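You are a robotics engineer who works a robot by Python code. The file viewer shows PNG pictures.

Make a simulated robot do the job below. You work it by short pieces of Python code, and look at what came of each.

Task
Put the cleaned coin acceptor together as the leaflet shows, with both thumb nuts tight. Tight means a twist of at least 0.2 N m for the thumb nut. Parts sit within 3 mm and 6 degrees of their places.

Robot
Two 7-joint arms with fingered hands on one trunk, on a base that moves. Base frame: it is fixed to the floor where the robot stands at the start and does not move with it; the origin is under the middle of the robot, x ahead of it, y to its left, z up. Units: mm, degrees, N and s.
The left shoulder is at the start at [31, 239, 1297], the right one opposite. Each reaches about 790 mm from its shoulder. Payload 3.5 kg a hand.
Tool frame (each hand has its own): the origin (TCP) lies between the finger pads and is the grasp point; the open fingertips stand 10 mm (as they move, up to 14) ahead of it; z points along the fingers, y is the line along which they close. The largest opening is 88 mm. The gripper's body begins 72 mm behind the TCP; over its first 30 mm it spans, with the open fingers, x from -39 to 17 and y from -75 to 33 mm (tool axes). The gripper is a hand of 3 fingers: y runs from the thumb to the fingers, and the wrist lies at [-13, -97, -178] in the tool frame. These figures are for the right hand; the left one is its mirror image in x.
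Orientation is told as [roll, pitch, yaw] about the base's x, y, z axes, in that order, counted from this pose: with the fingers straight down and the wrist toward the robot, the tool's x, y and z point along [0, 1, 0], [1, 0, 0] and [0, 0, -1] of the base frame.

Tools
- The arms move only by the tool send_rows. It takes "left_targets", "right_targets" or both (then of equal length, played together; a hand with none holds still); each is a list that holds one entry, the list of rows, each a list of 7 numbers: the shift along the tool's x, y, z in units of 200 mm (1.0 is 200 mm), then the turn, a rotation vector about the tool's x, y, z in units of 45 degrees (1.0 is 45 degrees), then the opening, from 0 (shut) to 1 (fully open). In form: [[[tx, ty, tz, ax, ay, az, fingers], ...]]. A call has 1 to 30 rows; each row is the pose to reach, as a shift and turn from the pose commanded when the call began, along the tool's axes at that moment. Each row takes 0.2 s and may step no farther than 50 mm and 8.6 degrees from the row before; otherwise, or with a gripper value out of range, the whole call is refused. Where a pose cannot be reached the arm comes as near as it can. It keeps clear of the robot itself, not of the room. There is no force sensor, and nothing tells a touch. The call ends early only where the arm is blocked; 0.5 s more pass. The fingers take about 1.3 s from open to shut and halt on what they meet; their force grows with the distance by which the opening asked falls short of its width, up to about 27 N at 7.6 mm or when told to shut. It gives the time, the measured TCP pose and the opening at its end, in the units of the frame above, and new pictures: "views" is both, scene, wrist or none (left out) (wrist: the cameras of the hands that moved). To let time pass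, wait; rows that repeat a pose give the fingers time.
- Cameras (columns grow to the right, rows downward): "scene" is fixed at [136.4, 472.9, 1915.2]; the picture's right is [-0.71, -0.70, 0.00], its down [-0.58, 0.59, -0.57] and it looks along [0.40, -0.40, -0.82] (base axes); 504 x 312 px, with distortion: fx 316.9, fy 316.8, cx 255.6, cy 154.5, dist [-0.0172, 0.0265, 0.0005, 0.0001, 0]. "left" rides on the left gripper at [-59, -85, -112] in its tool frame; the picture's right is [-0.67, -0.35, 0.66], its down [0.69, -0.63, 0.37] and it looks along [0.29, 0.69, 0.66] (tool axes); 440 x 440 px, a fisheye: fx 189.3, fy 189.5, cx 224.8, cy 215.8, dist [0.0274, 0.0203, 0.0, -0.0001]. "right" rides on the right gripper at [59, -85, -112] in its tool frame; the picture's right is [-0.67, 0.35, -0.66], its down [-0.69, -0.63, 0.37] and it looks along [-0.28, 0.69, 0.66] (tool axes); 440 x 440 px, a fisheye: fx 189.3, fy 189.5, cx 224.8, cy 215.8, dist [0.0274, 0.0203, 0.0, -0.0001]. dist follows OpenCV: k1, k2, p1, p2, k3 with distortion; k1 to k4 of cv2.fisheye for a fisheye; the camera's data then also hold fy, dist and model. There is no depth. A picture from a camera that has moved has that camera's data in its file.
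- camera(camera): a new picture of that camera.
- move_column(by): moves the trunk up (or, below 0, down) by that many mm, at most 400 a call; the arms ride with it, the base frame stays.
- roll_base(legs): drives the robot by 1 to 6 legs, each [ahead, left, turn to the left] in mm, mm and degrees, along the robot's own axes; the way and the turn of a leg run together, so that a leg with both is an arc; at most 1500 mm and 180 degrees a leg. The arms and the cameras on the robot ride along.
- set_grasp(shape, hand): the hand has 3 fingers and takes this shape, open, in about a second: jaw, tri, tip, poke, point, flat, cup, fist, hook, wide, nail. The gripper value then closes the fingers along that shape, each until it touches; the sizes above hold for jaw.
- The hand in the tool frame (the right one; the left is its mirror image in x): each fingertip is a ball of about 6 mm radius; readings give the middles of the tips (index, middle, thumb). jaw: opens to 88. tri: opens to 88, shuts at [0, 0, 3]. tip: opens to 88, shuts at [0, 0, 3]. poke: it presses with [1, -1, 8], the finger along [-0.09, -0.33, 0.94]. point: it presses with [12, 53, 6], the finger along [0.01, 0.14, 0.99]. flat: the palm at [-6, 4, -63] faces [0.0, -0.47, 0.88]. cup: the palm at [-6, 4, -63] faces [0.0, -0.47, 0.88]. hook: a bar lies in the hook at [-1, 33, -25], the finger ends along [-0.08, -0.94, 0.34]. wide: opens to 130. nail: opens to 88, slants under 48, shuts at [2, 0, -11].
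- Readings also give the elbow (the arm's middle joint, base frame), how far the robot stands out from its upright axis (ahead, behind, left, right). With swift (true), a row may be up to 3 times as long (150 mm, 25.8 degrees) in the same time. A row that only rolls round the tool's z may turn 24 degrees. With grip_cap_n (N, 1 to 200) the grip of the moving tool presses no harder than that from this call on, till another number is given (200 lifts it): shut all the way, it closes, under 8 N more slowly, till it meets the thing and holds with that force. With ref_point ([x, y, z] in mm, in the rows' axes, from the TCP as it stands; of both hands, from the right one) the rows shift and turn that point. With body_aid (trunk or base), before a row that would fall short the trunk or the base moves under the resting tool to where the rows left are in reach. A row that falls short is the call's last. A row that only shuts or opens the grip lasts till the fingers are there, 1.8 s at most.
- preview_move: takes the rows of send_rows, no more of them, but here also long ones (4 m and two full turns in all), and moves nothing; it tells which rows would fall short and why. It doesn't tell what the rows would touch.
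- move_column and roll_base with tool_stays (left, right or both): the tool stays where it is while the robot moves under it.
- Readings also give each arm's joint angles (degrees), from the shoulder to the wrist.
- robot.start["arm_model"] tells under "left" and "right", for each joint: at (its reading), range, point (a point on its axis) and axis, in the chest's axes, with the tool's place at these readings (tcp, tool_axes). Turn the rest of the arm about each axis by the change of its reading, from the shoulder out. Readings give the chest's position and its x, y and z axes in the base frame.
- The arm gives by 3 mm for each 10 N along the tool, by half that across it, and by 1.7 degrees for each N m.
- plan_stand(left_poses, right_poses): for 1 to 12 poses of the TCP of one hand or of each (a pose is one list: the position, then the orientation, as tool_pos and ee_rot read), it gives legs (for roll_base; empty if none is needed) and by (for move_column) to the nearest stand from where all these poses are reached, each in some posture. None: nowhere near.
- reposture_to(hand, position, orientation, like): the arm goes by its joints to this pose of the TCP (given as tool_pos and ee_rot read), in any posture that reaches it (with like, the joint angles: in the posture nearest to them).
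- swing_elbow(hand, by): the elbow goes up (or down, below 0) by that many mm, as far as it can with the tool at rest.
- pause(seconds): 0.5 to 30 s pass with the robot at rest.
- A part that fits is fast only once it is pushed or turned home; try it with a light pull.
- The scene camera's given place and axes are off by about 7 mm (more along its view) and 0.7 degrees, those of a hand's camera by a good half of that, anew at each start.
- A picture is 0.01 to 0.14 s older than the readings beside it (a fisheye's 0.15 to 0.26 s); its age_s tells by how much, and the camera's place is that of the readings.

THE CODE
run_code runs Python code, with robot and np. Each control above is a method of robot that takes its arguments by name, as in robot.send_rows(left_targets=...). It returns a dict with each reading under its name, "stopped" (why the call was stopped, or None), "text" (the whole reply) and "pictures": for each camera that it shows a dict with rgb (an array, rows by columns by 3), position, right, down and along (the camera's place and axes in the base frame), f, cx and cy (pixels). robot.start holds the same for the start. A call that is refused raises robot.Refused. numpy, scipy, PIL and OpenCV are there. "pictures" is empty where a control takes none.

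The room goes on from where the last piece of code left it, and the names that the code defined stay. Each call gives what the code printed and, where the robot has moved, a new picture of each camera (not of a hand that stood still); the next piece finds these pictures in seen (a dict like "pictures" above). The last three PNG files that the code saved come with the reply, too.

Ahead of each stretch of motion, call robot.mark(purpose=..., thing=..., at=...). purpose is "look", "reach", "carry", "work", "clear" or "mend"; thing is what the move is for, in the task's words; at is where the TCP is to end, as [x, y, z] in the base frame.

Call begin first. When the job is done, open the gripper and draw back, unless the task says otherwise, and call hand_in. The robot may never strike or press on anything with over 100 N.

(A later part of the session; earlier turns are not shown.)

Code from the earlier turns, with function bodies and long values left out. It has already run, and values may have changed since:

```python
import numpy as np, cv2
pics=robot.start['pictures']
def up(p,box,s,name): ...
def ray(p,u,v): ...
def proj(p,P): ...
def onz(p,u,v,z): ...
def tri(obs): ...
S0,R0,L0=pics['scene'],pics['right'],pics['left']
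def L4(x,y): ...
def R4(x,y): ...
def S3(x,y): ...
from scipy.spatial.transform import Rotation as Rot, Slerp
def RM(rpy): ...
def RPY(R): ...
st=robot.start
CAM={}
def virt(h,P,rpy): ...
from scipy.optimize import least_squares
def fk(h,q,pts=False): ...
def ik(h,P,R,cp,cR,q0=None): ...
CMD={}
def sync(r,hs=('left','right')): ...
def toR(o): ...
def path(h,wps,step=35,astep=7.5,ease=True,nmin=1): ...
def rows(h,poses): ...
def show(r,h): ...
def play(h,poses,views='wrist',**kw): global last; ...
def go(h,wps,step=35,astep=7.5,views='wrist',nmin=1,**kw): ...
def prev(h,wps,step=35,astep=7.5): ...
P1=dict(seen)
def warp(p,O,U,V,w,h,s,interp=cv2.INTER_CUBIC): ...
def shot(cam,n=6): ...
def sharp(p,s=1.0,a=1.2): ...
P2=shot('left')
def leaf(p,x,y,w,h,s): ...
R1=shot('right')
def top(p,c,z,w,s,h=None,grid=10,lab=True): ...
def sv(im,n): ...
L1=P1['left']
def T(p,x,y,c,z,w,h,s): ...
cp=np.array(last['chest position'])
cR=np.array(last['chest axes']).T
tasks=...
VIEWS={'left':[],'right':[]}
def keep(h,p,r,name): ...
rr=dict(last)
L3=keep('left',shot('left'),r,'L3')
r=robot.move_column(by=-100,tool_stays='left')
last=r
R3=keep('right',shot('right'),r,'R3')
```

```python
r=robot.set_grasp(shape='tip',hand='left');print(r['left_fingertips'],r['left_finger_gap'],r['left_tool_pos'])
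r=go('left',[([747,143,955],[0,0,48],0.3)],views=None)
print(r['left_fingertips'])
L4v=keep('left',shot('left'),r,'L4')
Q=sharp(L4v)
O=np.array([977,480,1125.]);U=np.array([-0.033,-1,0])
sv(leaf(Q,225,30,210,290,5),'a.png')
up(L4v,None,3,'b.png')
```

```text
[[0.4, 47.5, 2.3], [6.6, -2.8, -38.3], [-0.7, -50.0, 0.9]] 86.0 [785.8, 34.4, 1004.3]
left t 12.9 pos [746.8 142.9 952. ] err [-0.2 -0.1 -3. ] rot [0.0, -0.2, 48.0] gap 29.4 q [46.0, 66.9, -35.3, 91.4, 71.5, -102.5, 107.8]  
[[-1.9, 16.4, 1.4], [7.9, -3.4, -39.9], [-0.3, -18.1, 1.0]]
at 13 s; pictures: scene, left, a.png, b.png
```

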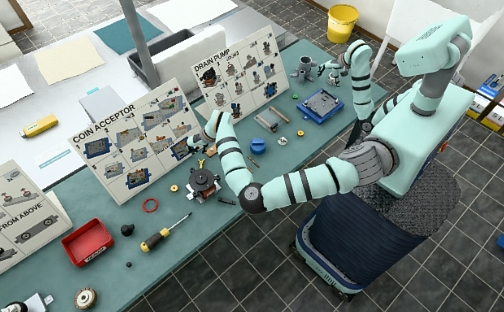

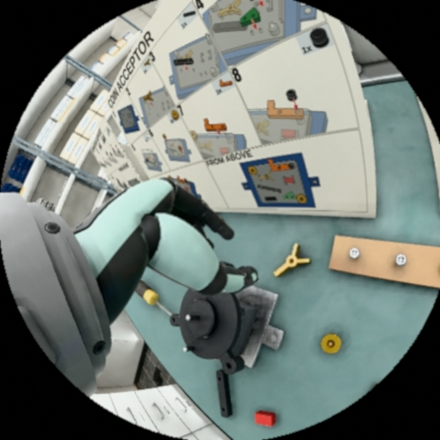

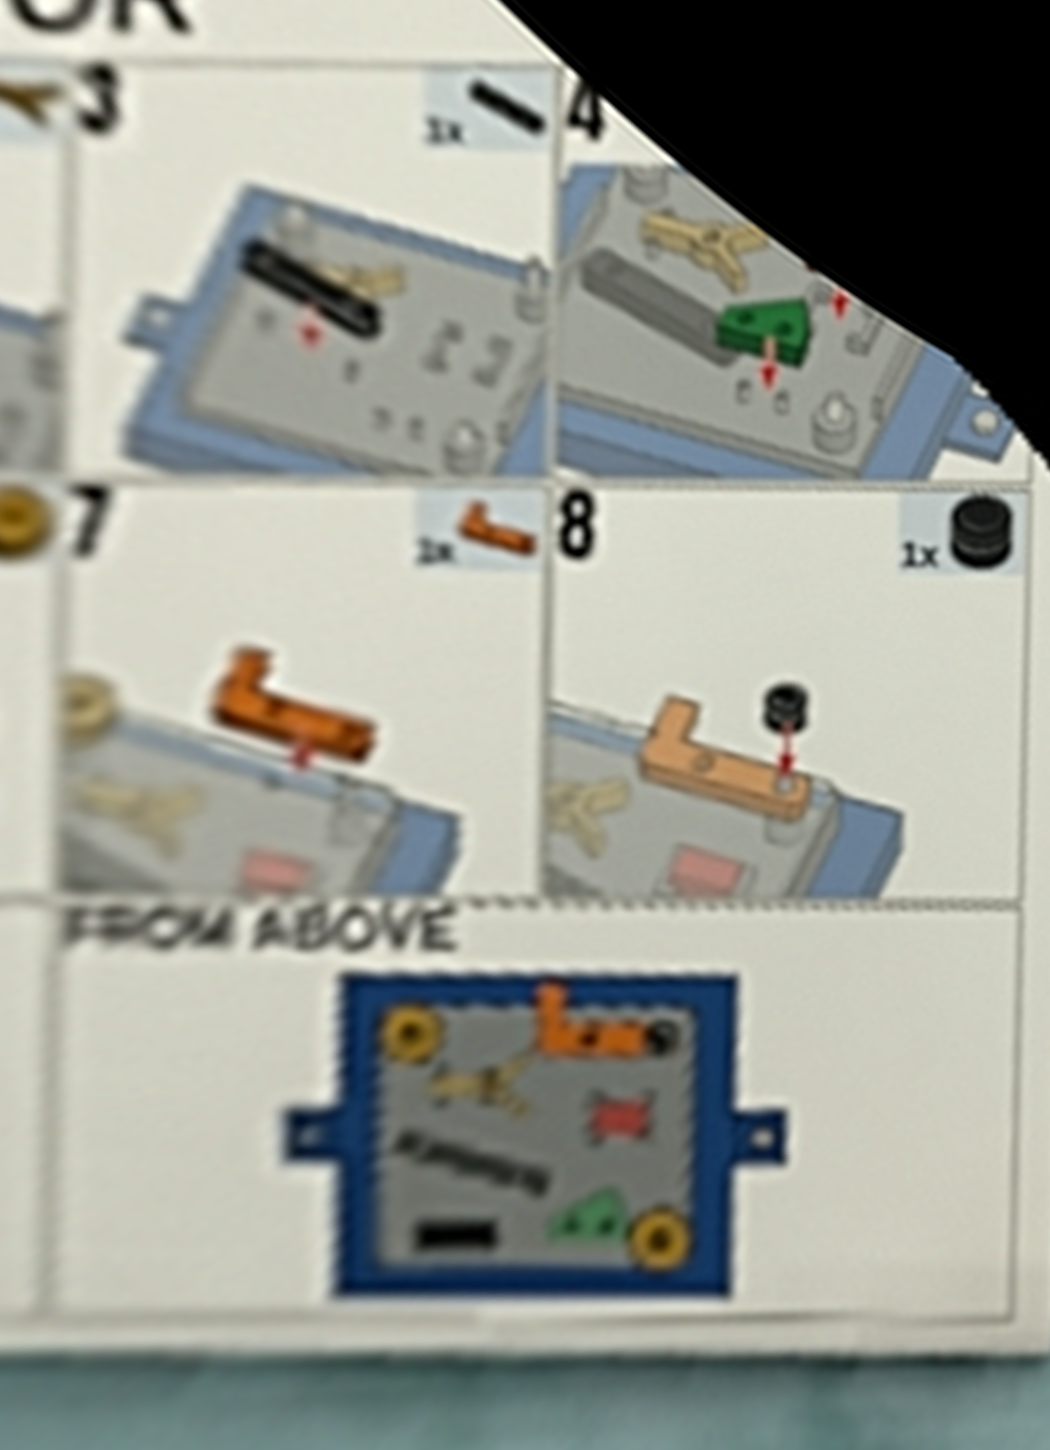

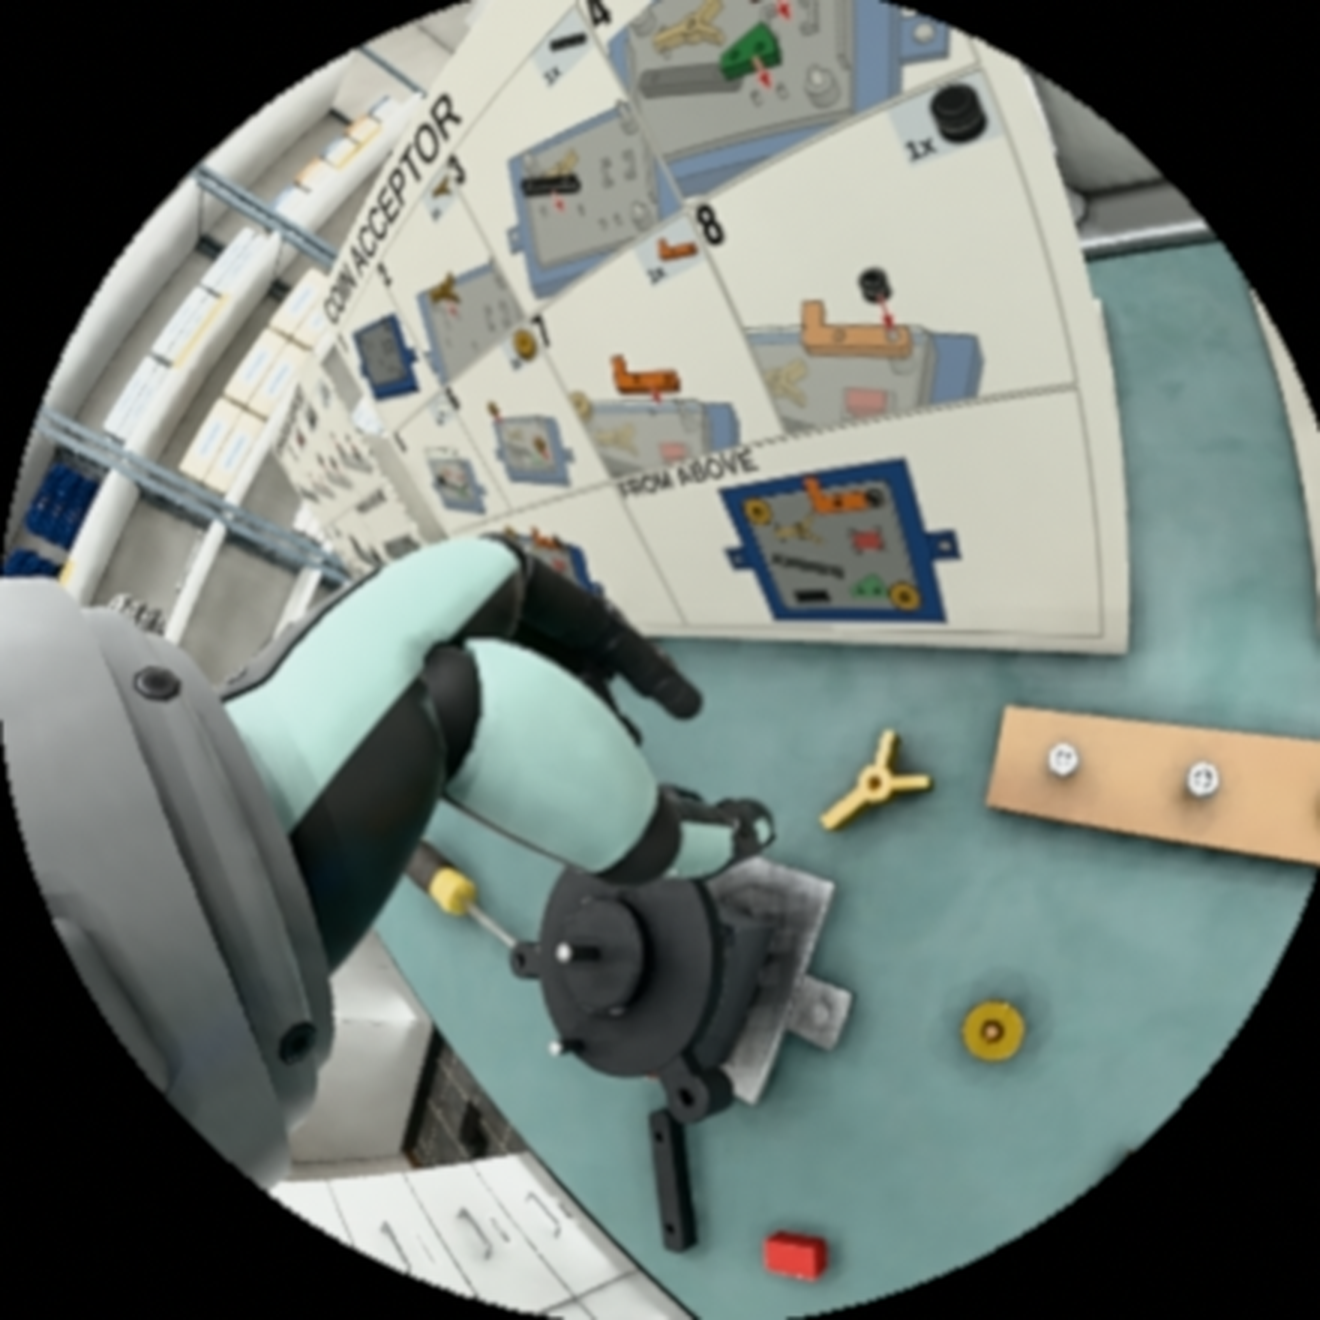

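```python
np.set_printoptions(precision=2,suppress=True,linewidth=170)
for h in VIEWS:
  for p in VIEWS[h]:
    C=np.stack([p['right'],p['down'],p['along']],1)
    print(p['name'],p['R'].T@(p['position']-p['P']),np.degrees(Rot.from_matrix((p['R'].T@C)@CAM[h]['R'].T).as_rotvec()),p['position'])
for i in range(3):
    r_=robot.camera(camera='left');print(r_['pictures']['left']['position'],r_['text'][:300])
ims=[top(sharp(p),[750,135],869,90,7,grid=10) for p in (L1,P2,L3,L4v)]
sv(np.vstack([np.hstack(ims[:2]),np.hstack(ims[2:])]),'a.png')
up(L4v,(190,190,330,310),10,'b.png')
```

```text
L0 [ -58.85  -83.6  -112.25] [ 0.  0. -0.] [ 309.4  196.1 1274.1]
L1 [ -58.7  -83.9 -112. ] [ 0.02  0.02 -0.08] [ 499.9  236.9 1273.2]
L2 [ -57.8   -84.69 -113.36] [-0.2  -0.18 -0.18] [ 698.6  316.1 1115.6]
L3 [ -58.46  -84.69 -112.06] [-0.2  -0.22 -0.12] [ 701.3  -25.8 1115.4]
L4 [ -58.92  -83.13 -112.29] [-0.02  0.01 -0.12] [ 734.7   41.4 1064. ]
R0 [  60.2   -84.2  -112.05] [-0. -0. -0.] [ 347.1 -118.2 1219.4]
R1 [  61.15  -83.38 -111.62] [ 0.02 -0.05  0.02] [ 537.4  -78.2 1218.6]
R2 [  61.75  -83.7  -111.51] [-0.04  0.05  0.01] [ 536.9 -419.9 1218.6]
R3 [  57.7   -83.5  -112.53] [0.12 0.18 0.05] [ 546.9 -419.7 1104. ]
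[ 734.7   41.4 1064. ] taken
[ 734.7   41.4 1064. ] taken
[ 734.7   41.4 1064. ] taken
at 13 s; pictures: a.png, b.png
```

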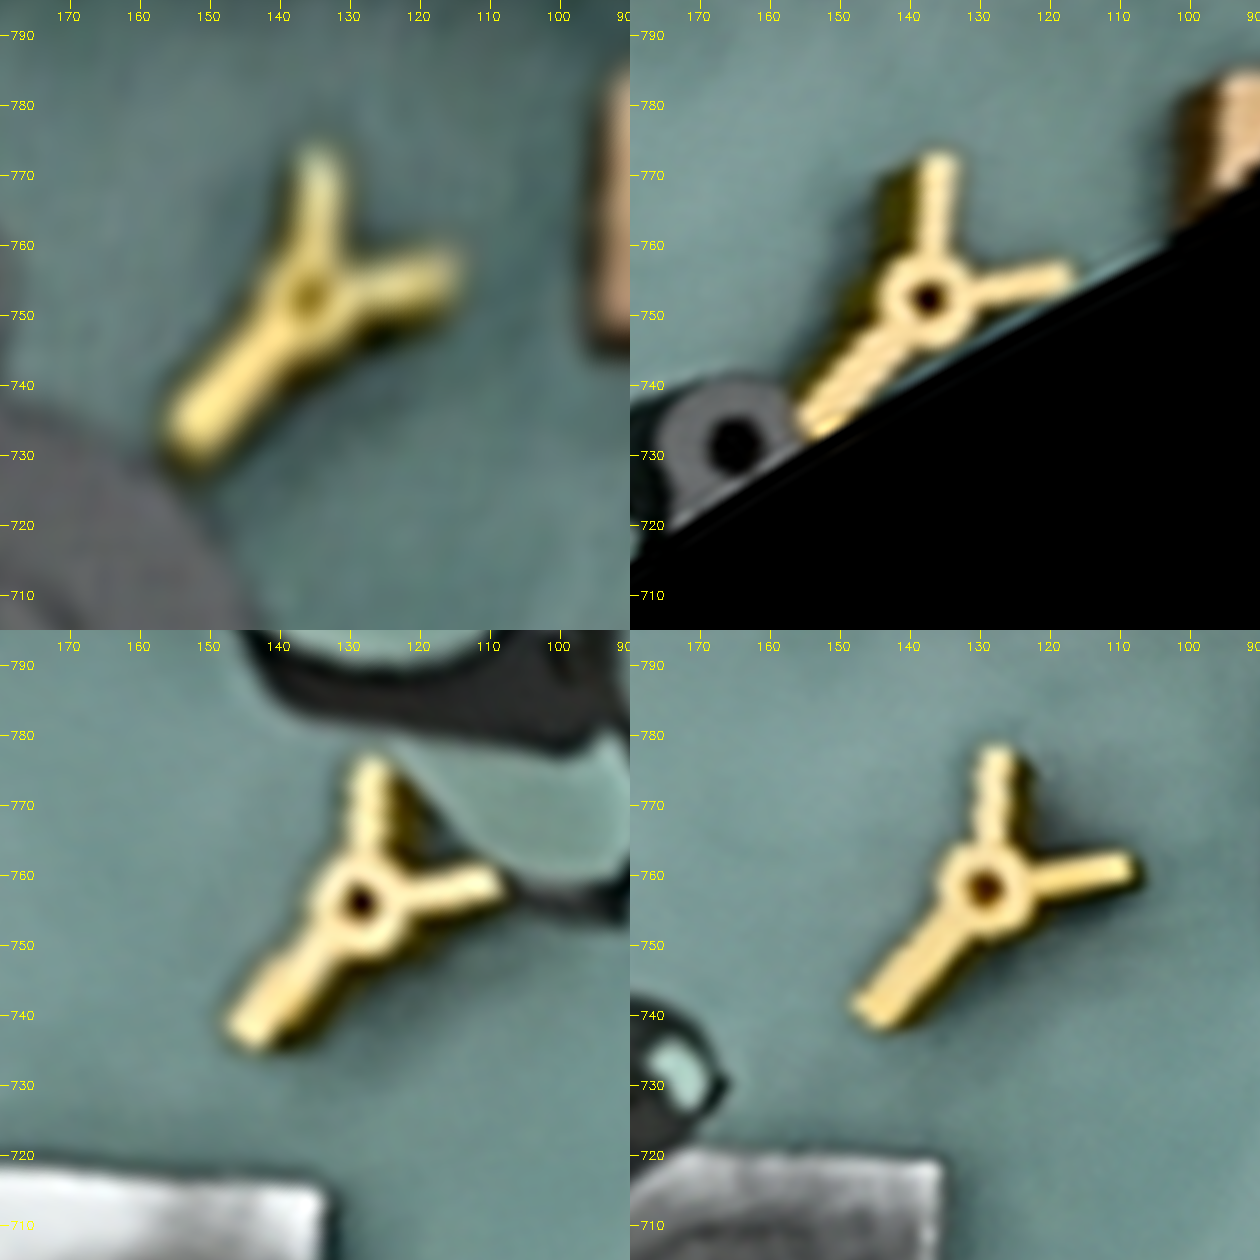

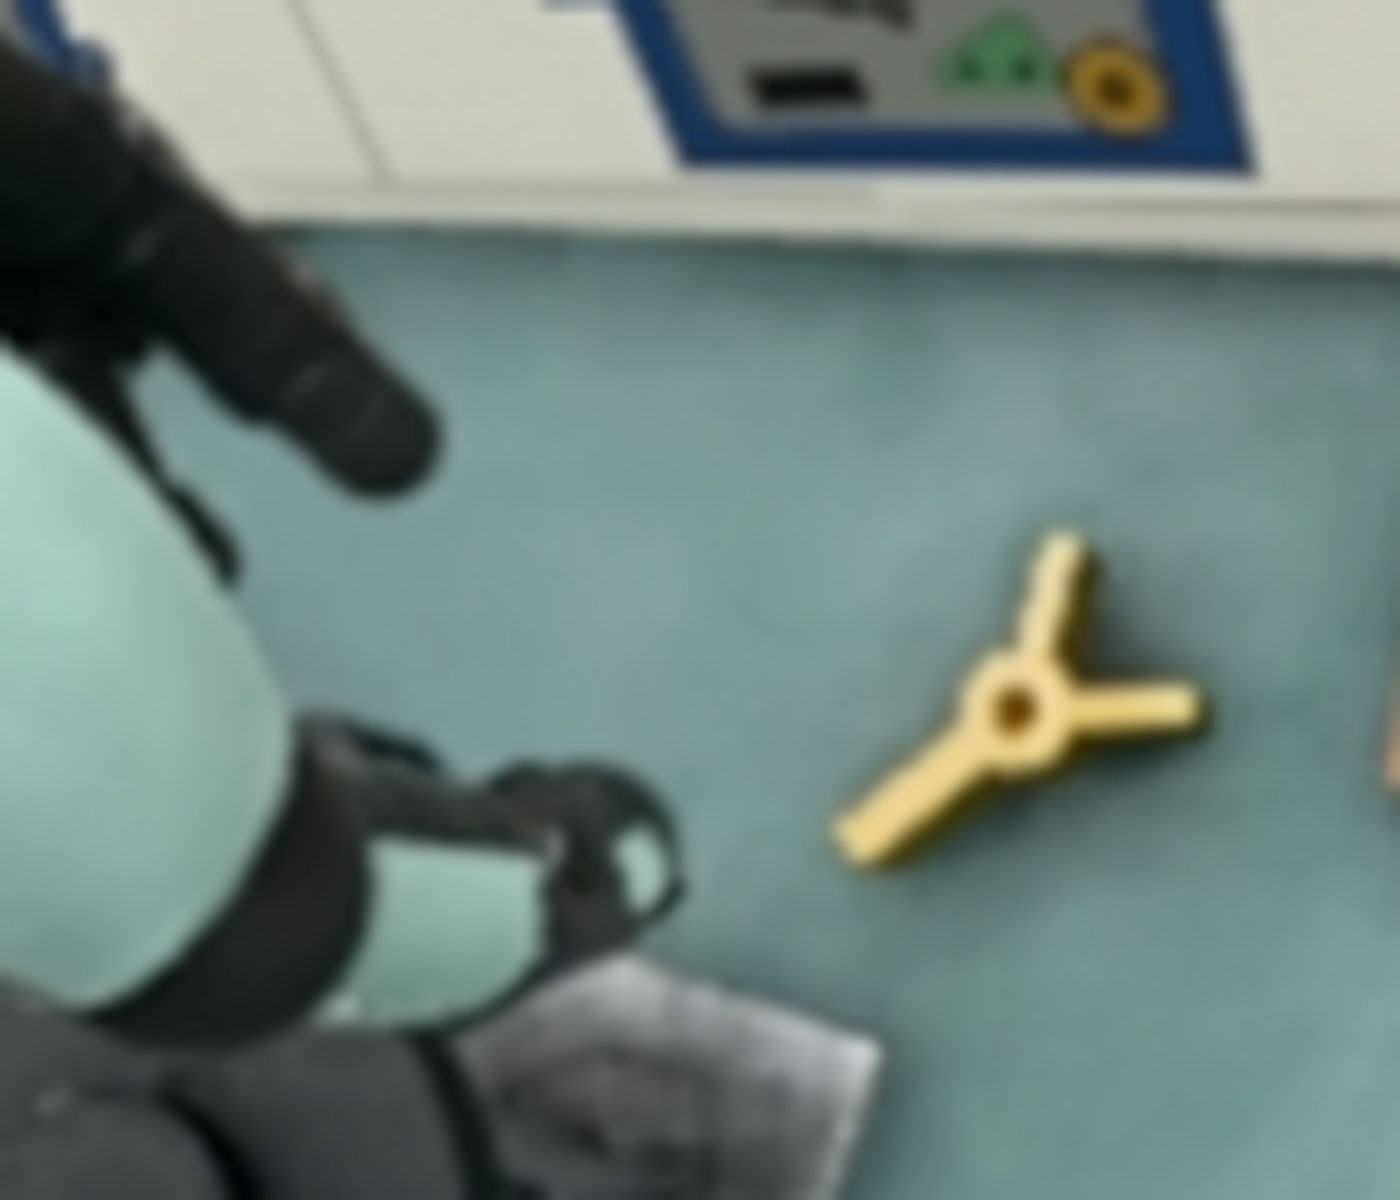

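```python
poly=np.array([(0,185),(78,222),(130,183),(175,172),(242,212),(242,248),(282,296),(282,328),(200,312),(150,292),(114,335),(114,400),(0,440)])
def hmask(h):
    m=np.zeros((440,440),np.uint8);cv2.circle(m,(220,220),216,255,-1)
    pl=poly.copy()
    if h=='right': pl[:,0]=450-pl[:,0]
    cv2.fillPoly(m,[pl.astype(np.int32)],0);return m
HM={h:hmask(h) for h in VIEWS}
CORR={h:np.zeros(6) for h in VIEWS}   # rotvec(deg) and shift (mm) in the camera's axes
def cor(p,c=None):
    c=CORR[p['hand']] if c is None else c
    raw=p.get('raw') or (p['position'],np.stack([p['right'],p['down'],p['along']],1))
    u,_,vt=np.linalg.svd(raw[1]);C0=u@vt
    q=dict(p);q['raw']=raw;C=C0@Rot.from_rotvec(np.radians(c[:3])).as_matrix()
    q['position']=raw[0]+C0@c[3:6];q['right'],q['down'],q['along']=C.T;return q
def gray(p):
    if 'g' not in p: p['g']=p['rgb'].astype(np.float32)@np.array([.35,.45,.2],np.float32)
    return p['g']
def patch(p,X,U,V,res,n,blur=0):
    k=(np.arange(-n,n+1))*res
    G=X+k[None,:,None]*U+k[:,None,None]*V;uv=proj(p,G).astype(np.float32)
    g=gray(p)
    if blur>0.2: g=cv2.GaussianBlur(g,(0,0),blur)
    return cv2.remap(g,uv[...,0],uv[...,1],cv2.INTER_CUBIC),cv2.remap(HM[p['hand']],uv[...,0],uv[...,1],cv2.INTER_NEAREST)
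def resol(p,X,U,V):
    J=np.stack([proj(p,X+U)-proj(p,X),proj(p,X+V)-proj(p,X)],1);s=np.linalg.svd(J)[1];return 1/s[1],1/s[0]
def match(pa,pb,X,U,V,srch=7,n=12,thr=0.9):
    ra=resol(pa,X,U,V);rb=resol(pb,X,U,V);ma=np.sqrt(ra[0]*ra[1]);mb=np.sqrt(rb[0]*rb[1])
    if max(ra[0],rb[0])>3.6: return None
    m=max(ma,mb);res=m/2
    A,Ma=patch(pa,X,U,V,res,n,0.9*np.sqrt(max((m/ma)**2-1,0)))
    s=int(srch/res)+2
    B,Mb=patch(pb,X,U,V,res,n+s,0.9*np.sqrt(max((m/mb)**2-1,0)))
    if Ma.min()==0 or A.std()<5: return None
    c=cv2.matchTemplate(B,A,cv2.TM_CCOEFF_NORMED);j,i=np.unravel_index(c.argmax(),c.shape)
    if c[j,i]<thr or min(i,j)==0 or max(i,j)==2*s or Mb[j:j+2*n+1,i:i+2*n+1].min()==0: return None
    gx=(c[j,i+1]-c[j,i-1])/2;gy=(c[j+1,i]-c[j-1,i])/2
    H=np.array([[c[j,i+1]-2*c[j,i]+c[j,i-1],(c[j+1,i+1]+c[j-1,i-1]-c[j+1,i-1]-c[j-1,i+1])/4],[0,c[j+1,i]-2*c[j,i]+c[j-1,i]]]);H[1,0]=H[0,1]
    ev=np.linalg.eigvalsh(-H)
    if ev[0]<0.012: return None
    d=-np.linalg.solve(H,[gx,gy])
    return proj(pb,X+(i-s+d[0])*res*U+(j-s+d[1])*res*V)
Vn=np.array([-150,0,-257.]);Vn/=np.linalg.norm(Vn);Un=np.array([-0.033,-1,0]);Un/=np.linalg.norm(Un)
Vn=Vn-Un*(Vn@Un);Vn/=np.linalg.norm(Vn)
PL={'leafA':(np.array([977,455,1125.]),Un,Vn,395,305),'leafB':(np.array([958,-55,1125.]),Un,Vn,395,305),'table':(np.array([800,600,859.]),np.array([0,-1.,0]),np.array([-1.,0,0]),1300,310)}
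def tracks(views,PL,srch=7):
    out=[]
    for nm,(O_,U_,V_,w,h) in PL.items():
        done=[]
        for a in sorted(range(len(views)),key=lambda i:views[i]['position'][2]):
            p=views[a];N=np.cross(U_,V_)
            cs=cv2.goodFeaturesToTrack(gray(p),400,0.01,5,mask=HM[p['hand']])
            for u,v in cs[:,0]:
                d=ray(p,u,v);t=(O_-p['position'])@N/(d@N)
                if t<0: continue
                X=p['position']+t*d;x=(X-O_)@U_;y=(X-O_)@V_
                if not(0<x<w and 0<y<h) or any(np.linalg.norm(X-Y)<8 for Y in done): continue
                ob=[(a,np.array([u,v],float))]
                for b,q in enumerate(views):
                    if b==a: continue
                    uv=proj(q,X)
                    if not(0<uv[0]<439 and 0<uv[1]<439) or HM[q['hand']][int(uv[1]),int(uv[0])]==0: continue
                    m=match(p,q,X,U_,V_,srch)
                    if m is not None: ob.append((b,m))
                if len(ob)>1: out.append((nm,X,ob));done.append(X)
    return out
def rays(p,uv):
    x=(uv[:,0]-p['cx'])/p['f'];y=(uv[:,1]-p['cy'])/p['fy'];td=np.hypot(x,y);k=p['dist'];t=td.copy()
    for _ in range(8): t-=(t*(1+k[0]*t**2+k[1]*t**4+k[2]*t**6+k[3]*t**8)-td)/(1+3*k[0]*t**2+5*k[1]*t**4+7*k[2]*t**6+9*k[3]*t**8)
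    s=np.sin(t)/np.maximum(td,1e-9);return np.stack([x*s,y*s,np.cos(t)],1)
def ba(views,TR,extra=None,verbose=True,free=0):
    ti=np.array([k for k,t in enumerate(TR) for o in t[2]]);vi=np.array([o[0] for t in TR for o in t[2]]);uv=np.array([o[1] for t in TR for o in t[2]])
    dc=rays(views[0],uv);nv=len(views)
    def solve(x):
        vs=[cor(p,(x[:6] if p['hand']=='left' else x[6:12])+(x[12+6*i:18+6*i] if free else 0)) for i,p in enumerate(views)]
        C=np.array([np.stack([q['right'],q['down'],q['along']],1) for q in vs])[vi];Pc=np.array([q['position'] for q in vs])[vi]
        d=np.einsum('nij,nj->ni',C,dc);M=np.eye(3)-d[:,:,None]*d[:,None,:];w=np.ones(len(d))
        for it in range(2):
            A=np.zeros((len(TR),3,3));b=np.zeros((len(TR),3));np.add.at(A,ti,M*w[:,None,None]);np.add.at(b,ti,np.einsum('nij,nj->ni',M,Pc)*w[:,None])
            X=np.linalg.solve(A+1e-12*np.eye(3),b[...,None])[...,0];D=X[ti]-Pc;L=np.linalg.norm(D,axis=1);w=(200/L)**2
        return X,np.einsum('nij,nj->ni',M,D)/L[:,None]*189
    def f(x):
        X,e=solve(x);r=[e.ravel()/0.25,x[:12]/np.array([.4,.4,.4,4,4,4]*2)]
        if free: r.append(x[12:]/np.array([.03,.03,.03,.2,.2,.2]*nv)/free)
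        if extra: r.append(extra(x,X))
        return np.concatenate(r)
    s=least_squares(f,np.r_[CORR['left'],CORR['right'],np.zeros(6*nv if free else 0)],loss='soft_l1',x_scale=1.0)
    X,e=solve(s.x);en=np.linalg.norm(e,axis=1);sd=np.sqrt(np.diag(np.linalg.inv(s.jac.T@s.jac)))
    if verbose:
        print('n',len(TR),len(en),'median px',np.median(en).round(3),[(p['name'],int((vi==i).sum()),np.median(en[vi==i]).round(2)) for i,p in enumerate(views) if (vi==i).any()])
        print('left',s.x[:6],'sd',sd[:6]);print('right',s.x[6:12],'sd',sd[6:12])
    worst=np.zeros(len(TR));np.maximum.at(worst,ti,en)
    return s.x,X,worst
ALL=[cor(p) for h in VIEWS for p in VIEWS[h]]
TR=tracks(ALL,PL,9)
x,X,wr=ba(ALL,TR)
for nm in PL:
    k=[i for i,t in enumerate(TR) if t[0]==nm and wr[i]<0.6];O_,U_,V_,w,h=PL[nm];N=np.cross(U_,V_)
    A=np.c_[np.ones(len(k)),(X[k]-O_)@U_,(X[k]-O_)@V_];dd=(X[k]-O_)@N
    c=least_squares(lambda c:A@c-dd,np.zeros(3),loss='soft_l1').x;print(nm,len(k),c*[1,100,100],np.median(abs(A@c-dd)))
```

```text
n 536 1633 median px 0.24 [('L0', 186, np.float64(0.26)), ('L1', 289, np.float64(0.26)), ('L2', 186, np.float64(0.38)), ('L3', 118, np.float64(0.12)), ('L4', 171, np.float64(0.38)), ('R0', 130, np.float64(0.16)), ('R1', 152, np.float64(0.16)), ('R2', 231, np.float64(0.26)), ('R3', 170, np.float64(0.25))]
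left [-0.07  0.4  -0.29  0.74  3.32  5.61] sd [0.01 0.01 0.02 1.58 0.89 1.58]
right [-0.73  0.04  0.22 -1.41  4.71  7.32] sd [0.04 0.03 0.02 1.49 0.84 1.62]
leafA 161 [ 6.27  0.77 -0.35] 0.6343226395468466
leafB 220 [18.77 -3.79 -1.09] 0.8632314804834138
table 69 [12.08 -1.56 -0.29] 5.697808577370163
at 13 s; pictures: none, as the robot has not moved
```

```python
NOM={}
def nominal():
    for h in VIEWS:
        ts=[];Rs=[]
        for p in VIEWS[h]:
            raw=p.get('raw') or (p['position'],np.stack([p['right'],p['down'],p['along']],1))
            ts.append(p['R'].T@(raw[0]-p['P']));Rs.append(p['R'].T@raw[1])
        NOM[h]=(np.mean(ts,0),Rot.from_matrix(np.array(Rs)).mean().as_matrix())
nominal();print(NOM)
def tcp(p):
    """tool pose from the picture's own camera data"""
    raw=p.get('raw') or (p['position'],np.stack([p['right'],p['down'],p['along']],1))
    u,_,vt=np.linalg.svd(raw[1]);R=u@vt@NOM[p['hand']][1].T
    return raw[0]-R@NOM[p['hand']][0],R
def zoom(p,box,s,marks=(),circ=(),lines=(),gam=1.0):
    x0,y0,x1,y1=box
    im=cv2.resize(np.ascontiguousarray(p['rgb'][y0:y1,x0:x1]),None,fx=s,fy=s,interpolation=cv2.INTER_LANCZOS4)
    if gam!=1: im=(255*(im/255.)**gam).astype(np.uint8)
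    f=lambda uv:(np.asarray(uv)-[x0,y0]+.5)*s-.5
    for X_ in marks:
        c=f(proj(p,X_));cv2.drawMarker(im,(int(round(c[0])),int(round(c[1]))),(255,0,0),cv2.MARKER_CROSS,9,1)
    for X_,r_ in circ:
        d=X_-p['position'];d/=np.linalg.norm(d);a=np.cross(d,[0,0,1]);a/=np.linalg.norm(a);b=np.cross(d,a);t=np.linspace(0,2*np.pi,40)[:,None]
        cv2.polylines(im,[np.round(f(proj(p,X_+r_*(a*np.cos(t)+b*np.sin(t))))*16).astype(np.int32)],True,(255,0,0),1,cv2.LINE_AA,4)
    for i,Ln in enumerate(lines):
        cv2.polylines(im,[np.round(f(proj(p,np.array(Ln)))*16).astype(np.int32)],False,(255,0,255),1,cv2.LINE_AA,4)
    return im
def tipsw(p):
    P,R=tcp(p);return [P+R@t for t in p['tips']]
ims=[]
for p,c,box in ((L4v,np.zeros(6),(200,205,280,295)),(L4v,x[:6],(200,205,280,295)),(P2,None,None)):
    if box is None: break
    q=cor(p,c);ims.append(zoom(q,box,8,circ=[(t,6) for t in tipsw(q)[::2]],gam=0.6))
sv(np.hstack(ims),'a.png')
ims=[]
for p,box in ((VIEWS['left'][2],(190,185,290,330)),(R3,(160,185,260,330))):
    q=cor(p,np.zeros(6));ims.append(zoom(q,box,7,circ=[(t,6) for t in tipsw(q)],gam=0.6))
sv(np.hstack(ims),'b.png')
```

```text
{'left': (array([ -58.55,  -84.  , -112.39]), array([[-0.67,  0.69,  0.29],
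       [-0.35, -0.63,  0.7 ],
       [ 0.66,  0.37,  0.66]])), 'right': (array([  60.2 ,  -83.69, -111.93]), array([[-0.67, -0.69, -0.28],
       [ 0.35, -0.63,  0.69],
       [-0.66,  0.37,  0.66]]))}
at 13 s; pictures: a.png, b.png
```

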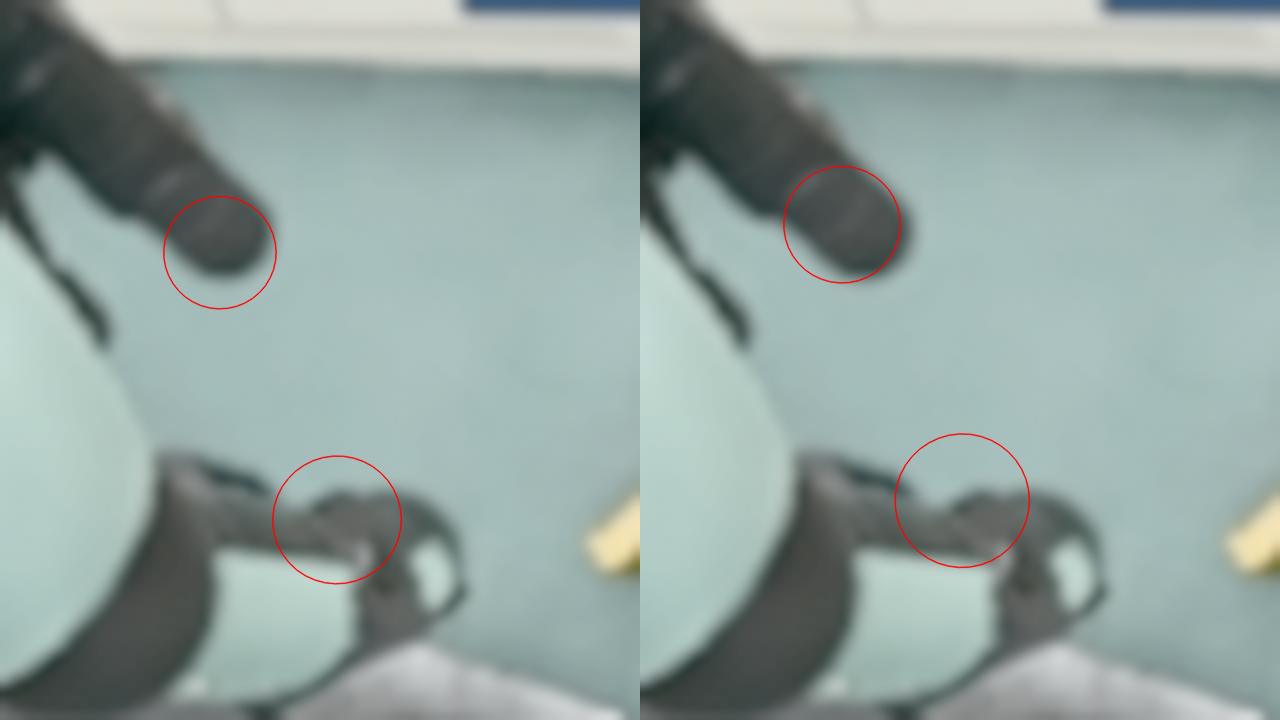

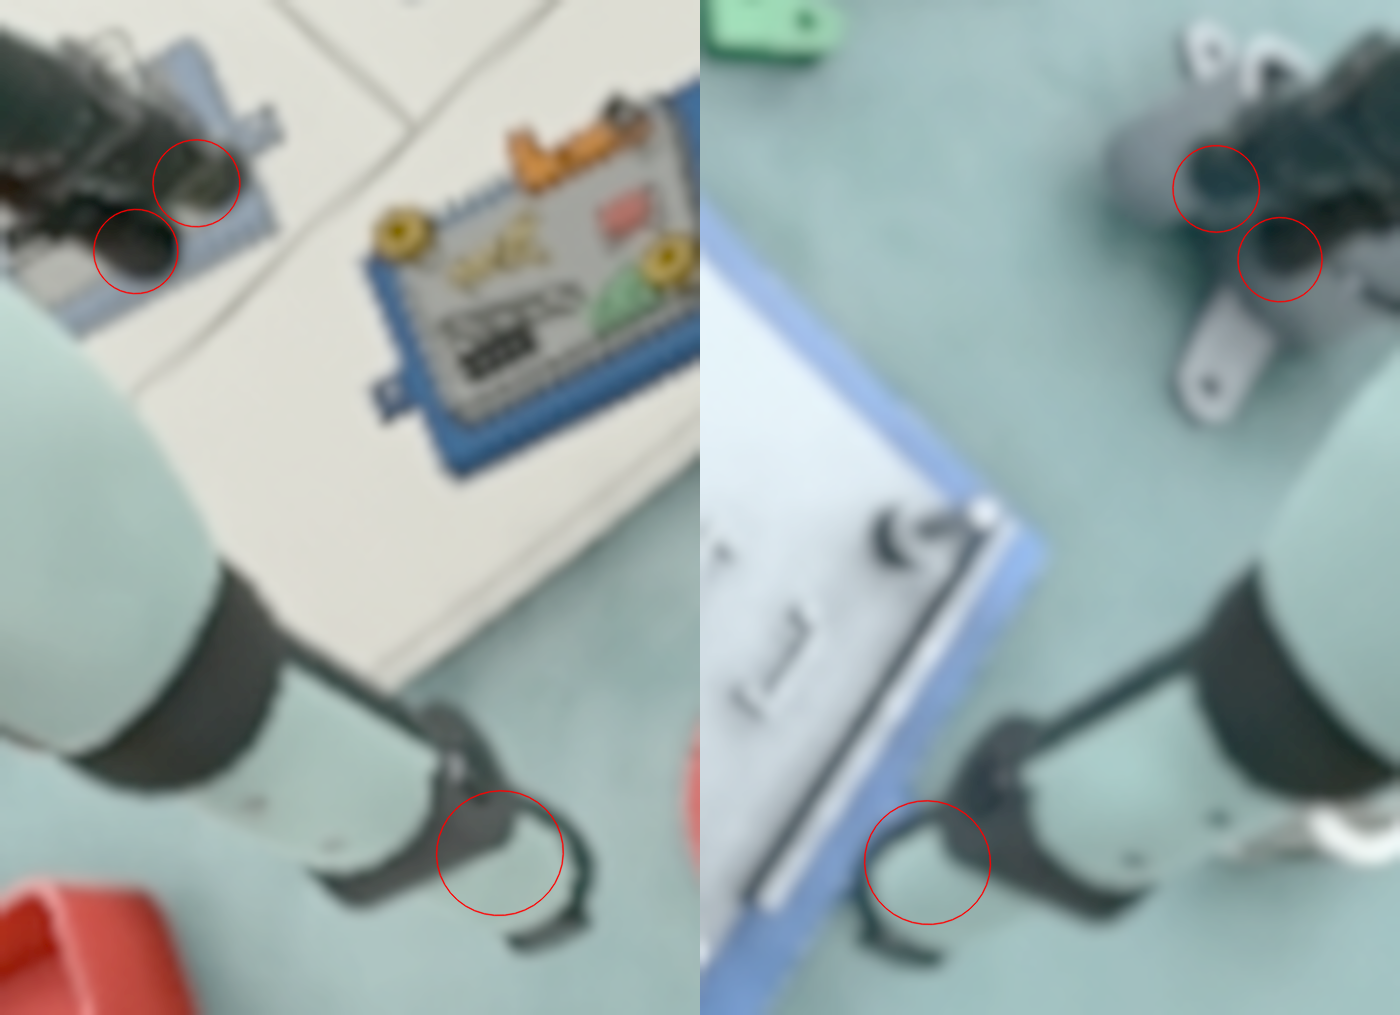

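```python
def setcorr(x): CORR['left']=x[:6].copy();CORR['right']=x[6:12].copy()
def refit_planes(TR,X,wr):
    for nm in('leafA','leafB'):
        k=[i for i,t in enumerate(TR) if t[0]==nm and wr[i]<0.6];O_,U_,V_,w,h=PL[nm];N=np.cross(U_,V_)
        A=np.c_[np.ones(len(k)),(X[k]-O_)@U_,(X[k]-O_)@V_];dd=(X[k]-O_)@N
        c=least_squares(lambda c:A@c-dd,np.zeros(3),loss='soft_l1',f_scale=.5).x
        U2=U_+c[1]*N;U2/=np.linalg.norm(U2);V2=V_+c[2]*N;V2-=U2*(V2@U2);V2/=np.linalg.norm(V2)
        PL[nm]=(O_+c[0]*N,U2,V2,w,h);print(nm,len(k),np.median(abs(A@c-dd)),PL[nm][:3])
setcorr(x);refit_planes(TR,X,wr)
PL['table']=(np.array([800,600,855.]),)+PL['table'][1:]
ALL=[cor(p) for h in VIEWS for p in VIEWS[h]]
TR=tracks(ALL,PL,5)
x,X,wr=ba(ALL,TR)
TR=[t for t,w in zip(TR,wr) if w<1.0]
x,X,wr=ba(ALL,TR)
xf,Xf,wrf=ba(ALL,TR,free=3)
print(xf[12:].reshape(-1,6))
for t,Y,w in zip(TR,X,wr):
    if t[0]=='table' and len(t[2])>2: print(Y,w.round(2),[ALL[o[0]]['name'] for o in t[2]])
```

```text
leafA 161 0.5649658430169886 (array([ 982.92,  454.8 , 1121.55]), array([-0.03, -1.  , -0.  ]), array([-0.51,  0.02, -0.86]))
leafB 220 0.8375209885095067 (array([ 974.14,  -55.53, 1115.58]), array([-0.07, -1.  ,  0.02]), array([-0.51,  0.02, -0.86]))
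n 462 1567 median px 0.24 [('L0', 146, np.float64(0.27)), ('L1', 250, np.float64(0.26)), ('L2', 154, np.float64(0.42)), ('L3', 108, np.float64(0.12)), ('L4', 146, np.float64(0.39)), ('R0', 168, np.float64(0.18)), ('R1', 211, np.float64(0.16)), ('R2', 213, np.float64(0.28)), ('R3', 171, np.float64(0.27))]
left [-0.06  0.42 -0.28  0.78  3.82  5.99] sd [0.01 0.01 0.02 1.56 0.87 1.56]
right [-0.72  0.03  0.25 -2.03  4.69  7.53] sd [0.03 0.02 0.02 1.49 0.84 1.59]
n 441 1482 median px 0.23 [('L0', 132, np.float64(0.26)), ('L1', 230, np.float64(0.23)), ('L2', 133, np.float64(0.4)), ('L3', 108, np.float64(0.11)), ('L4', 125, np.float64(0.35)), ('R0', 168, np.float64(0.18)), ('R1', 202, np.float64(0.16)), ('R2', 213, np.float64(0.28)), ('R3', 171, np.float64(0.27))]
left [-0.07  0.43 -0.3   0.23  3.49  5.46] sd [0.01 0.01 0.02 1.54 0.85 1.54]
right [-0.72  0.03  0.25 -1.46  4.36  7.03] sd [0.03 0.02 0.02 1.47 0.83 1.57]
n 441 1482 median px 0.055 [('L0', 132, np.float64(0.06)), ('L1', 230, np.float64(0.06)), ('L2', 133, np.float64(0.05)), ('L3', 108, np.float64(0.06)), ('L4', 125, np.float64(0.06)), ('R0', 168, np.float64(0.07)), ('R1', 202, np.float64(0.07)), ('R2', 213, np.float64(0.04)), ('R3', 171, np.float64(0.04))]
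left [-0.16  0.37 -0.17 -4.9   0.84  1.06] sd [0.12 0.11 0.11 2.7  1.75 2.65]
right [-0.47 -0.04  0.18  2.4   2.41  4.38] sd [0.12 0.12 0.13 2.69 2.   2.81]
[[-0.06 -0.05  0.   -0.19  0.84 -1.36]
 [ 0.05 -0.02  0.01  0.29 -0.28  0.07]
 [-0.03 -0.   -0.01  0.38 -0.59  3.39]
 [-0.01  0.03 -0.07 -0.04  0.55  0.27]
 [ 0.04  0.07  0.05 -0.64 -0.21 -0.41]
 [-0.02  0.05  0.03  0.26  0.97  0.  ]
 [ 0.01 -0.04  0.14  0.43 -0.15 -0.18]
 [-0.04  0.02 -0.07 -0.87 -1.49  0.13]
 [ 0.03 -0.02 -0.05 -0.05  0.26  0.11]]
[749.77 137.85 853.1 ] 0.26 ['L4', 'L3', 'R1']
[756.55  90.4  853.08] 0.38 ['L4', 'L1', 'R1']
[747.77 -48.91 853.03] 0.32 ['L3', 'L1', 'R1']
at 13 s; pictures: none, as the robot has not moved
```

```python
import time
TIPOBS=[('left',[-1.9,16.4,1.4],(227.3,233.0)),('left',[-5.0,48.6,1.8],(218.1,210.2)),('left',[9.1,49.6,3.2],(209.8,219.5)),('right',[5.3,49.4,2.5],(160+522/7-.5,185+172/7-.5)),('right',[-9.1,49.6,3.1],(160+586/7-.5,185+240/7-.5))]
def toolcam(h,c=None):
    p=dict(pics[h]);p['hand']=h;p['raw']=NOM[h];return cor(p,c)
def extra(x,X):
    return np.concatenate([(proj(toolcam(h,x[:6] if h=='left' else x[6:12]),t)-uv)/1.5 for h,t,uv in TIPOBS])
t0=time.time()
xf,Xf,wrf=ba(ALL,TR,extra=extra,free=5);print(time.time()-t0);print(extra(xf,None)*1.5)
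setcorr(xf)
VW={}
for i,p in enumerate(ALL):
    p['d']=xf[12+6*i:18+6*i];VW[p['name']]=cor(p,CORR[p['hand']]+p['d']);print(p['name'],VW[p['name']]['position']-cor(p)['position'],p['d'][:3])
refit_planes(TR,Xf,wrf)
def blob(p,X,r=2.5,dark=True,it=4):
    """centre of a round dark/bright spot on the level plane through X -> obs"""
    X=np.array(X,float);Ux=np.array([1.,0,0]);Uy=np.array([0,1.,0]);res=r/8
    for _ in range(it):
        A,_m=patch(p,X,Ux,Uy,res,16);k=np.arange(-16,17)*res;xx,yy=np.meshgrid(k,k);rr=np.hypot(xx,yy)
        bg=np.median(A[(rr>r*1.2)&(rr<r*1.6)]);w=np.clip((bg-A) if dark else (A-bg),0,None)*(rr<r*1.3);w=np.clip(w-0.3*w.max(),0,None)
        X=X+Ux*(w*xx).sum()/w.sum()+Uy*(w*yy).sum()/w.sum()
    u,v=proj(p,X);return (p,u,v)
ims=[top(sharp(VW[n]),[752,135],860,90,7,grid=10) for n in ('R1','L2','L3','L4')]
sv(np.vstack([np.hstack(ims[:2]),np.hstack(ims[2:])]),'a.png')
def zscan(pa,pb,c,w,zs):
    o=[]
    for z in zs:
        A=[]
        for p in(pa,pb):
            a,m=patch(p,np.array([c[0],c[1],z],float),np.array([1.,0,0]),np.array([0,1.,0]),1.0,w)
            a=np.log(a+1);A.append((cv2.GaussianBlur(a,(0,0),1.5)-cv2.GaussianBlur(a,(0,0),6))[4:-4,4:-4].ravel())
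        o.append(np.corrcoef(*A)[0,1])
    return np.array(o)
zs=np.arange(842,864,1.)
for a,b,c in(('L3','L4',[725,30]),('L3','R1',[720,20]),('L4','R1',[720,20]),('L2','L1',[690,320]),('L2','L4',[785,200]),('L2','L1',[785,320]),('R3','R1',[715,-345]),('R3','R2',[600,-590]),('R3','R2',[740,-460])):
    o=zscan(VW[a],VW[b],c,20,zs);print(a,b,zs[o.argmax()],o.max().round(2))
```

```text
n 441 1482 median px 0.053 [('L0', 132, np.float64(0.06)), ('L1', 230, np.float64(0.05)), ('L2', 133, np.float64(0.05)), ('L3', 108, np.float64(0.06)), ('L4', 125, np.float64(0.05)), ('R0', 168, np.float64(0.07)), ('R1', 202, np.float64(0.07)), ('R2', 213, np.float64(0.04)), ('R3', 171, np.float64(0.03))]
left [-0.17  0.38 -0.19 -2.36  1.21  4.23] sd [0.15 0.15 0.14 0.93 0.97 1.73]
right [-0.43 -0.06  0.13  0.15  1.87  8.05] sd [0.17 0.16 0.15 1.03 1.1  2.04]
4.693145990371704
[ 1.28  1.61  0.56 -1.52 -0.11 -0.83 -0.42 -1.25 -0.02 -0.36]
L0 [-1.07  0.37  0.62] [-0.06 -0.07 -0.01]
L1 [ 0.3  -0.37 -0.34] [ 0.05 -0.05  0.  ]
L2 [ 2.5   0.35 -2.06] [-0.06 -0.   -0.02]
L3 [-0.07  1.19 -0.17] [-0.02  0.02 -0.07]
L4 [-0.29 -0.07  1.11] [0.05 0.11 0.07]
R0 [-0.7  -1.54 -0.54] [-0.03  0.06  0.05]
R1 [-0.18 -0.72  0.54] [-0.05 -0.07  0.14]
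R2 [ 0.7   1.7  -0.17] [-0.06  0.02 -0.1 ]
R3 [-0.2  -0.19 -0.23] [ 0.05 -0.01 -0.05]
leafA 162 0.10942402185756517 (array([ 982.33,  454.82, 1121.9 ]), array([-0.03, -1.  , -0.  ]), array([-0.5 ,  0.02, -0.86]))
leafB 204 0.20664588564156489 (array([ 970.54,  -55.26, 1117.73]), array([-0.05, -1.  ,  0.01]), array([-0.5 ,  0.02, -0.86]))
L3 L4 849.0 0.9
L3 R1 848.0 0.88
L4 R1 849.0 0.85
L2 L1 849.0 0.87
L2 L4 848.0 0.87
L2 L1 847.0 0.89
R3 R1 863.0 0.1
R3 R2 842.0 0.29
R3 R2 848.0 0.86
at 13 s; pictures: a.png
```

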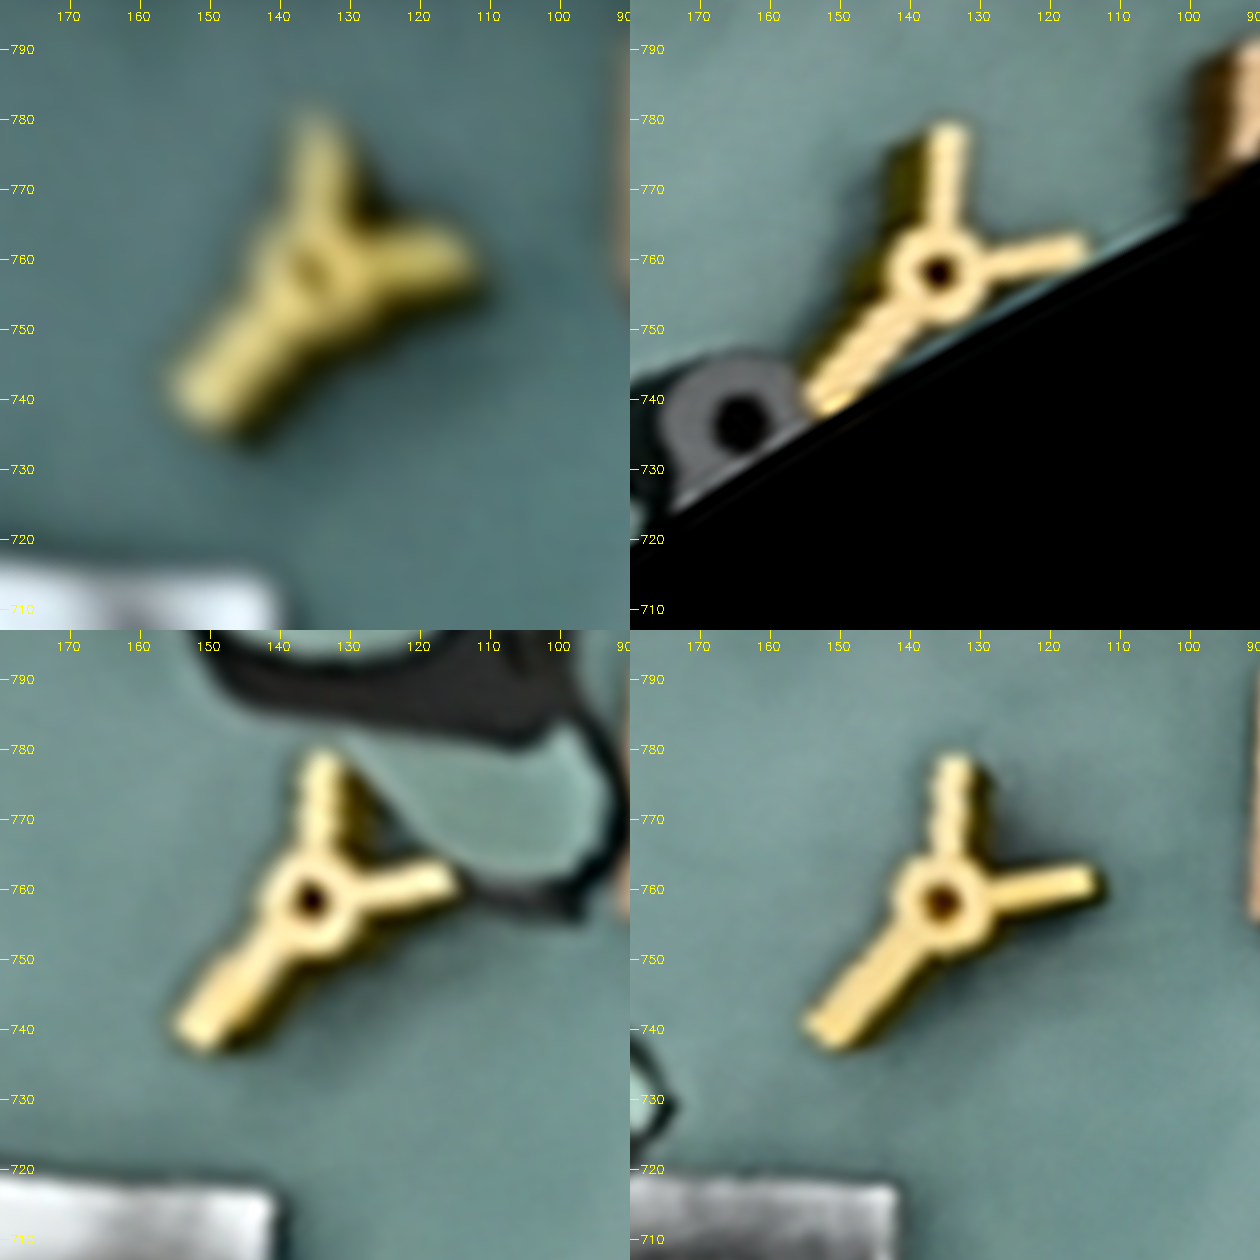

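```python
MAP=[]
def buildmap(views,TR,X,wr):
    global MAP
    MAP=[(t[0],Y,[views[o[0]]['name'] for o in t[2]]) for t,Y,w in zip(TR,X,wr) if t[0]!='table' and w<0.3 and len(t[2])>=3]
    M2=[]
    for nm,Y,ns in MAP:
        O_,U_,V_=PL[nm][:3];N=np.cross(U_,V_)
        if abs((Y-O_)@N)<1.5: M2.append((nm,Y,ns))
    MAP=M2;print('map',len(MAP))
buildmap(ALL,TR,Xf,wrf)
def locate(p,ex=(),quiet=False):
    q=cor(p);d=np.zeros(6)
    for srch in(5,2):
        Xs=[];uv=[]
        for nm,Y,ns in MAP:
            u=proj(q,Y)
            if not(0<u[0]<439 and 0<u[1]<439) or HM[q['hand']][int(u[1]),int(u[0])]==0: continue
            U_,V_=PL[nm][1:3];r0=np.log(resol(q,Y,U_,V_))
            ref=min(ns,key=lambda n:np.abs(np.log(resol(VW[n],Y,U_,V_))-r0+0.2).sum())
            m=match(VW[ref],q,Y,U_,V_,srch)
            if m is not None: Xs.append(Y);uv.append(m)
        Xs=np.array(Xs).reshape(-1,3);uv=np.array(uv).reshape(-1,2)
        def f(d):
            c=cor(p,CORR[p['hand']]+d)
            return np.r_[(proj(c,Xs)-uv).ravel()/0.12,d/[.12,.12,.12,1.2,1.2,1.2],np.ravel([(proj(c,Y)-u)/0.15 for Y,u in ex])]
        s=least_squares(f,d,loss='soft_l1');d=s.x;q=cor(p,CORR[p['hand']]+d)
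    q['d']=d
    tc=toolcam(p['hand']);C=np.stack([q['right'],q['down'],q['along']],1)
    q['TR']=C@np.stack([tc['right'],tc['down'],tc['along']],0);q['TP']=q['position']-q['TR']@tc['position']
    VW[p['name']]=q
    if not quiet: print(p['name'],'n',len(Xs),'res',np.median(np.linalg.norm(proj(q,Xs)-uv,axis=1)).round(2) if len(Xs) else None,'vis tcp',q['TP'],RPY(q['TR']),'| vis-cmd',q['TP']-p['cmd'][0],'vis-read',q['TP']-p['P'],'vis-camread',q['TP']-tcp(p)[0])
    return q
NV=[4]
def snap(h,r=None,n=4):
    NV[0]+=1;p=keep(h,shot(h,n),r or last,h[0].upper()+str(NV[0]));return locate(p)
def vtips(q): return [q['TP']+q['TR']@t for t in q['tips']]
_=locate(L4v)
def dirv(a): return np.array([np.cos(np.radians(a)),np.sin(np.radians(a)),0])
hub=np.array([758.2,135.6,859.3]);G=hub+10.5*dirv(138.3);print(G)
r=go('left',[([G[0],G[1],880],[0,0,48.3],0.25)],step=25,views='wrist')
first=r['pictures']['left']
a=snap('left');print(first['position'],a['raw'][0],np.abs(first['rgb'].astype(float)-a['rgb']).mean(),r['left_fingertips'])
sv(zoom(a,(190,190,310,310),8,marks=[hub,G],circ=[(t,6) for t in vtips(a)[::2]],gam=.8),'a.png')
```

```text
map 249
L4 n 102 res 0.02 vis tcp [747.3  143.05 952.88] [ 0.05 -0.08 47.9 ] | vis-cmd [ 0.3   0.05 -2.12] vis-read [0.5  0.15 0.88] vis-camread [-0.11 -0.26  0.99]
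[750.36 142.58 859.3 ]
left t 14.4 pos [750.8 142.7 877.9] err [ 0.44  0.12 -2.1 ] rot [0.0, 0.2, 48.3] gap 22.5 q [42.0, 61.1, -38.2, 85.2, 61.1, -92.6, 105.7]  
L5 n 82 res 0.06 vis tcp [751.85 142.43 880.1 ] [-0.07  0.12 48.45] | vis-cmd [ 1.49 -0.16  0.1 ] vis-read [ 1.05 -0.27  2.2 ] vis-camread [ 0.75 -0.23  2.14]
[738.9  41.6 990.9] [738.9  41.6 990.9] 11.4399173553719 [[0.0, 17.2, 3.8], [7.3, -3.7, -39.6], [0.1, -17.9, 3.9]]
at 14 s; pictures: scene, left, a.png
```

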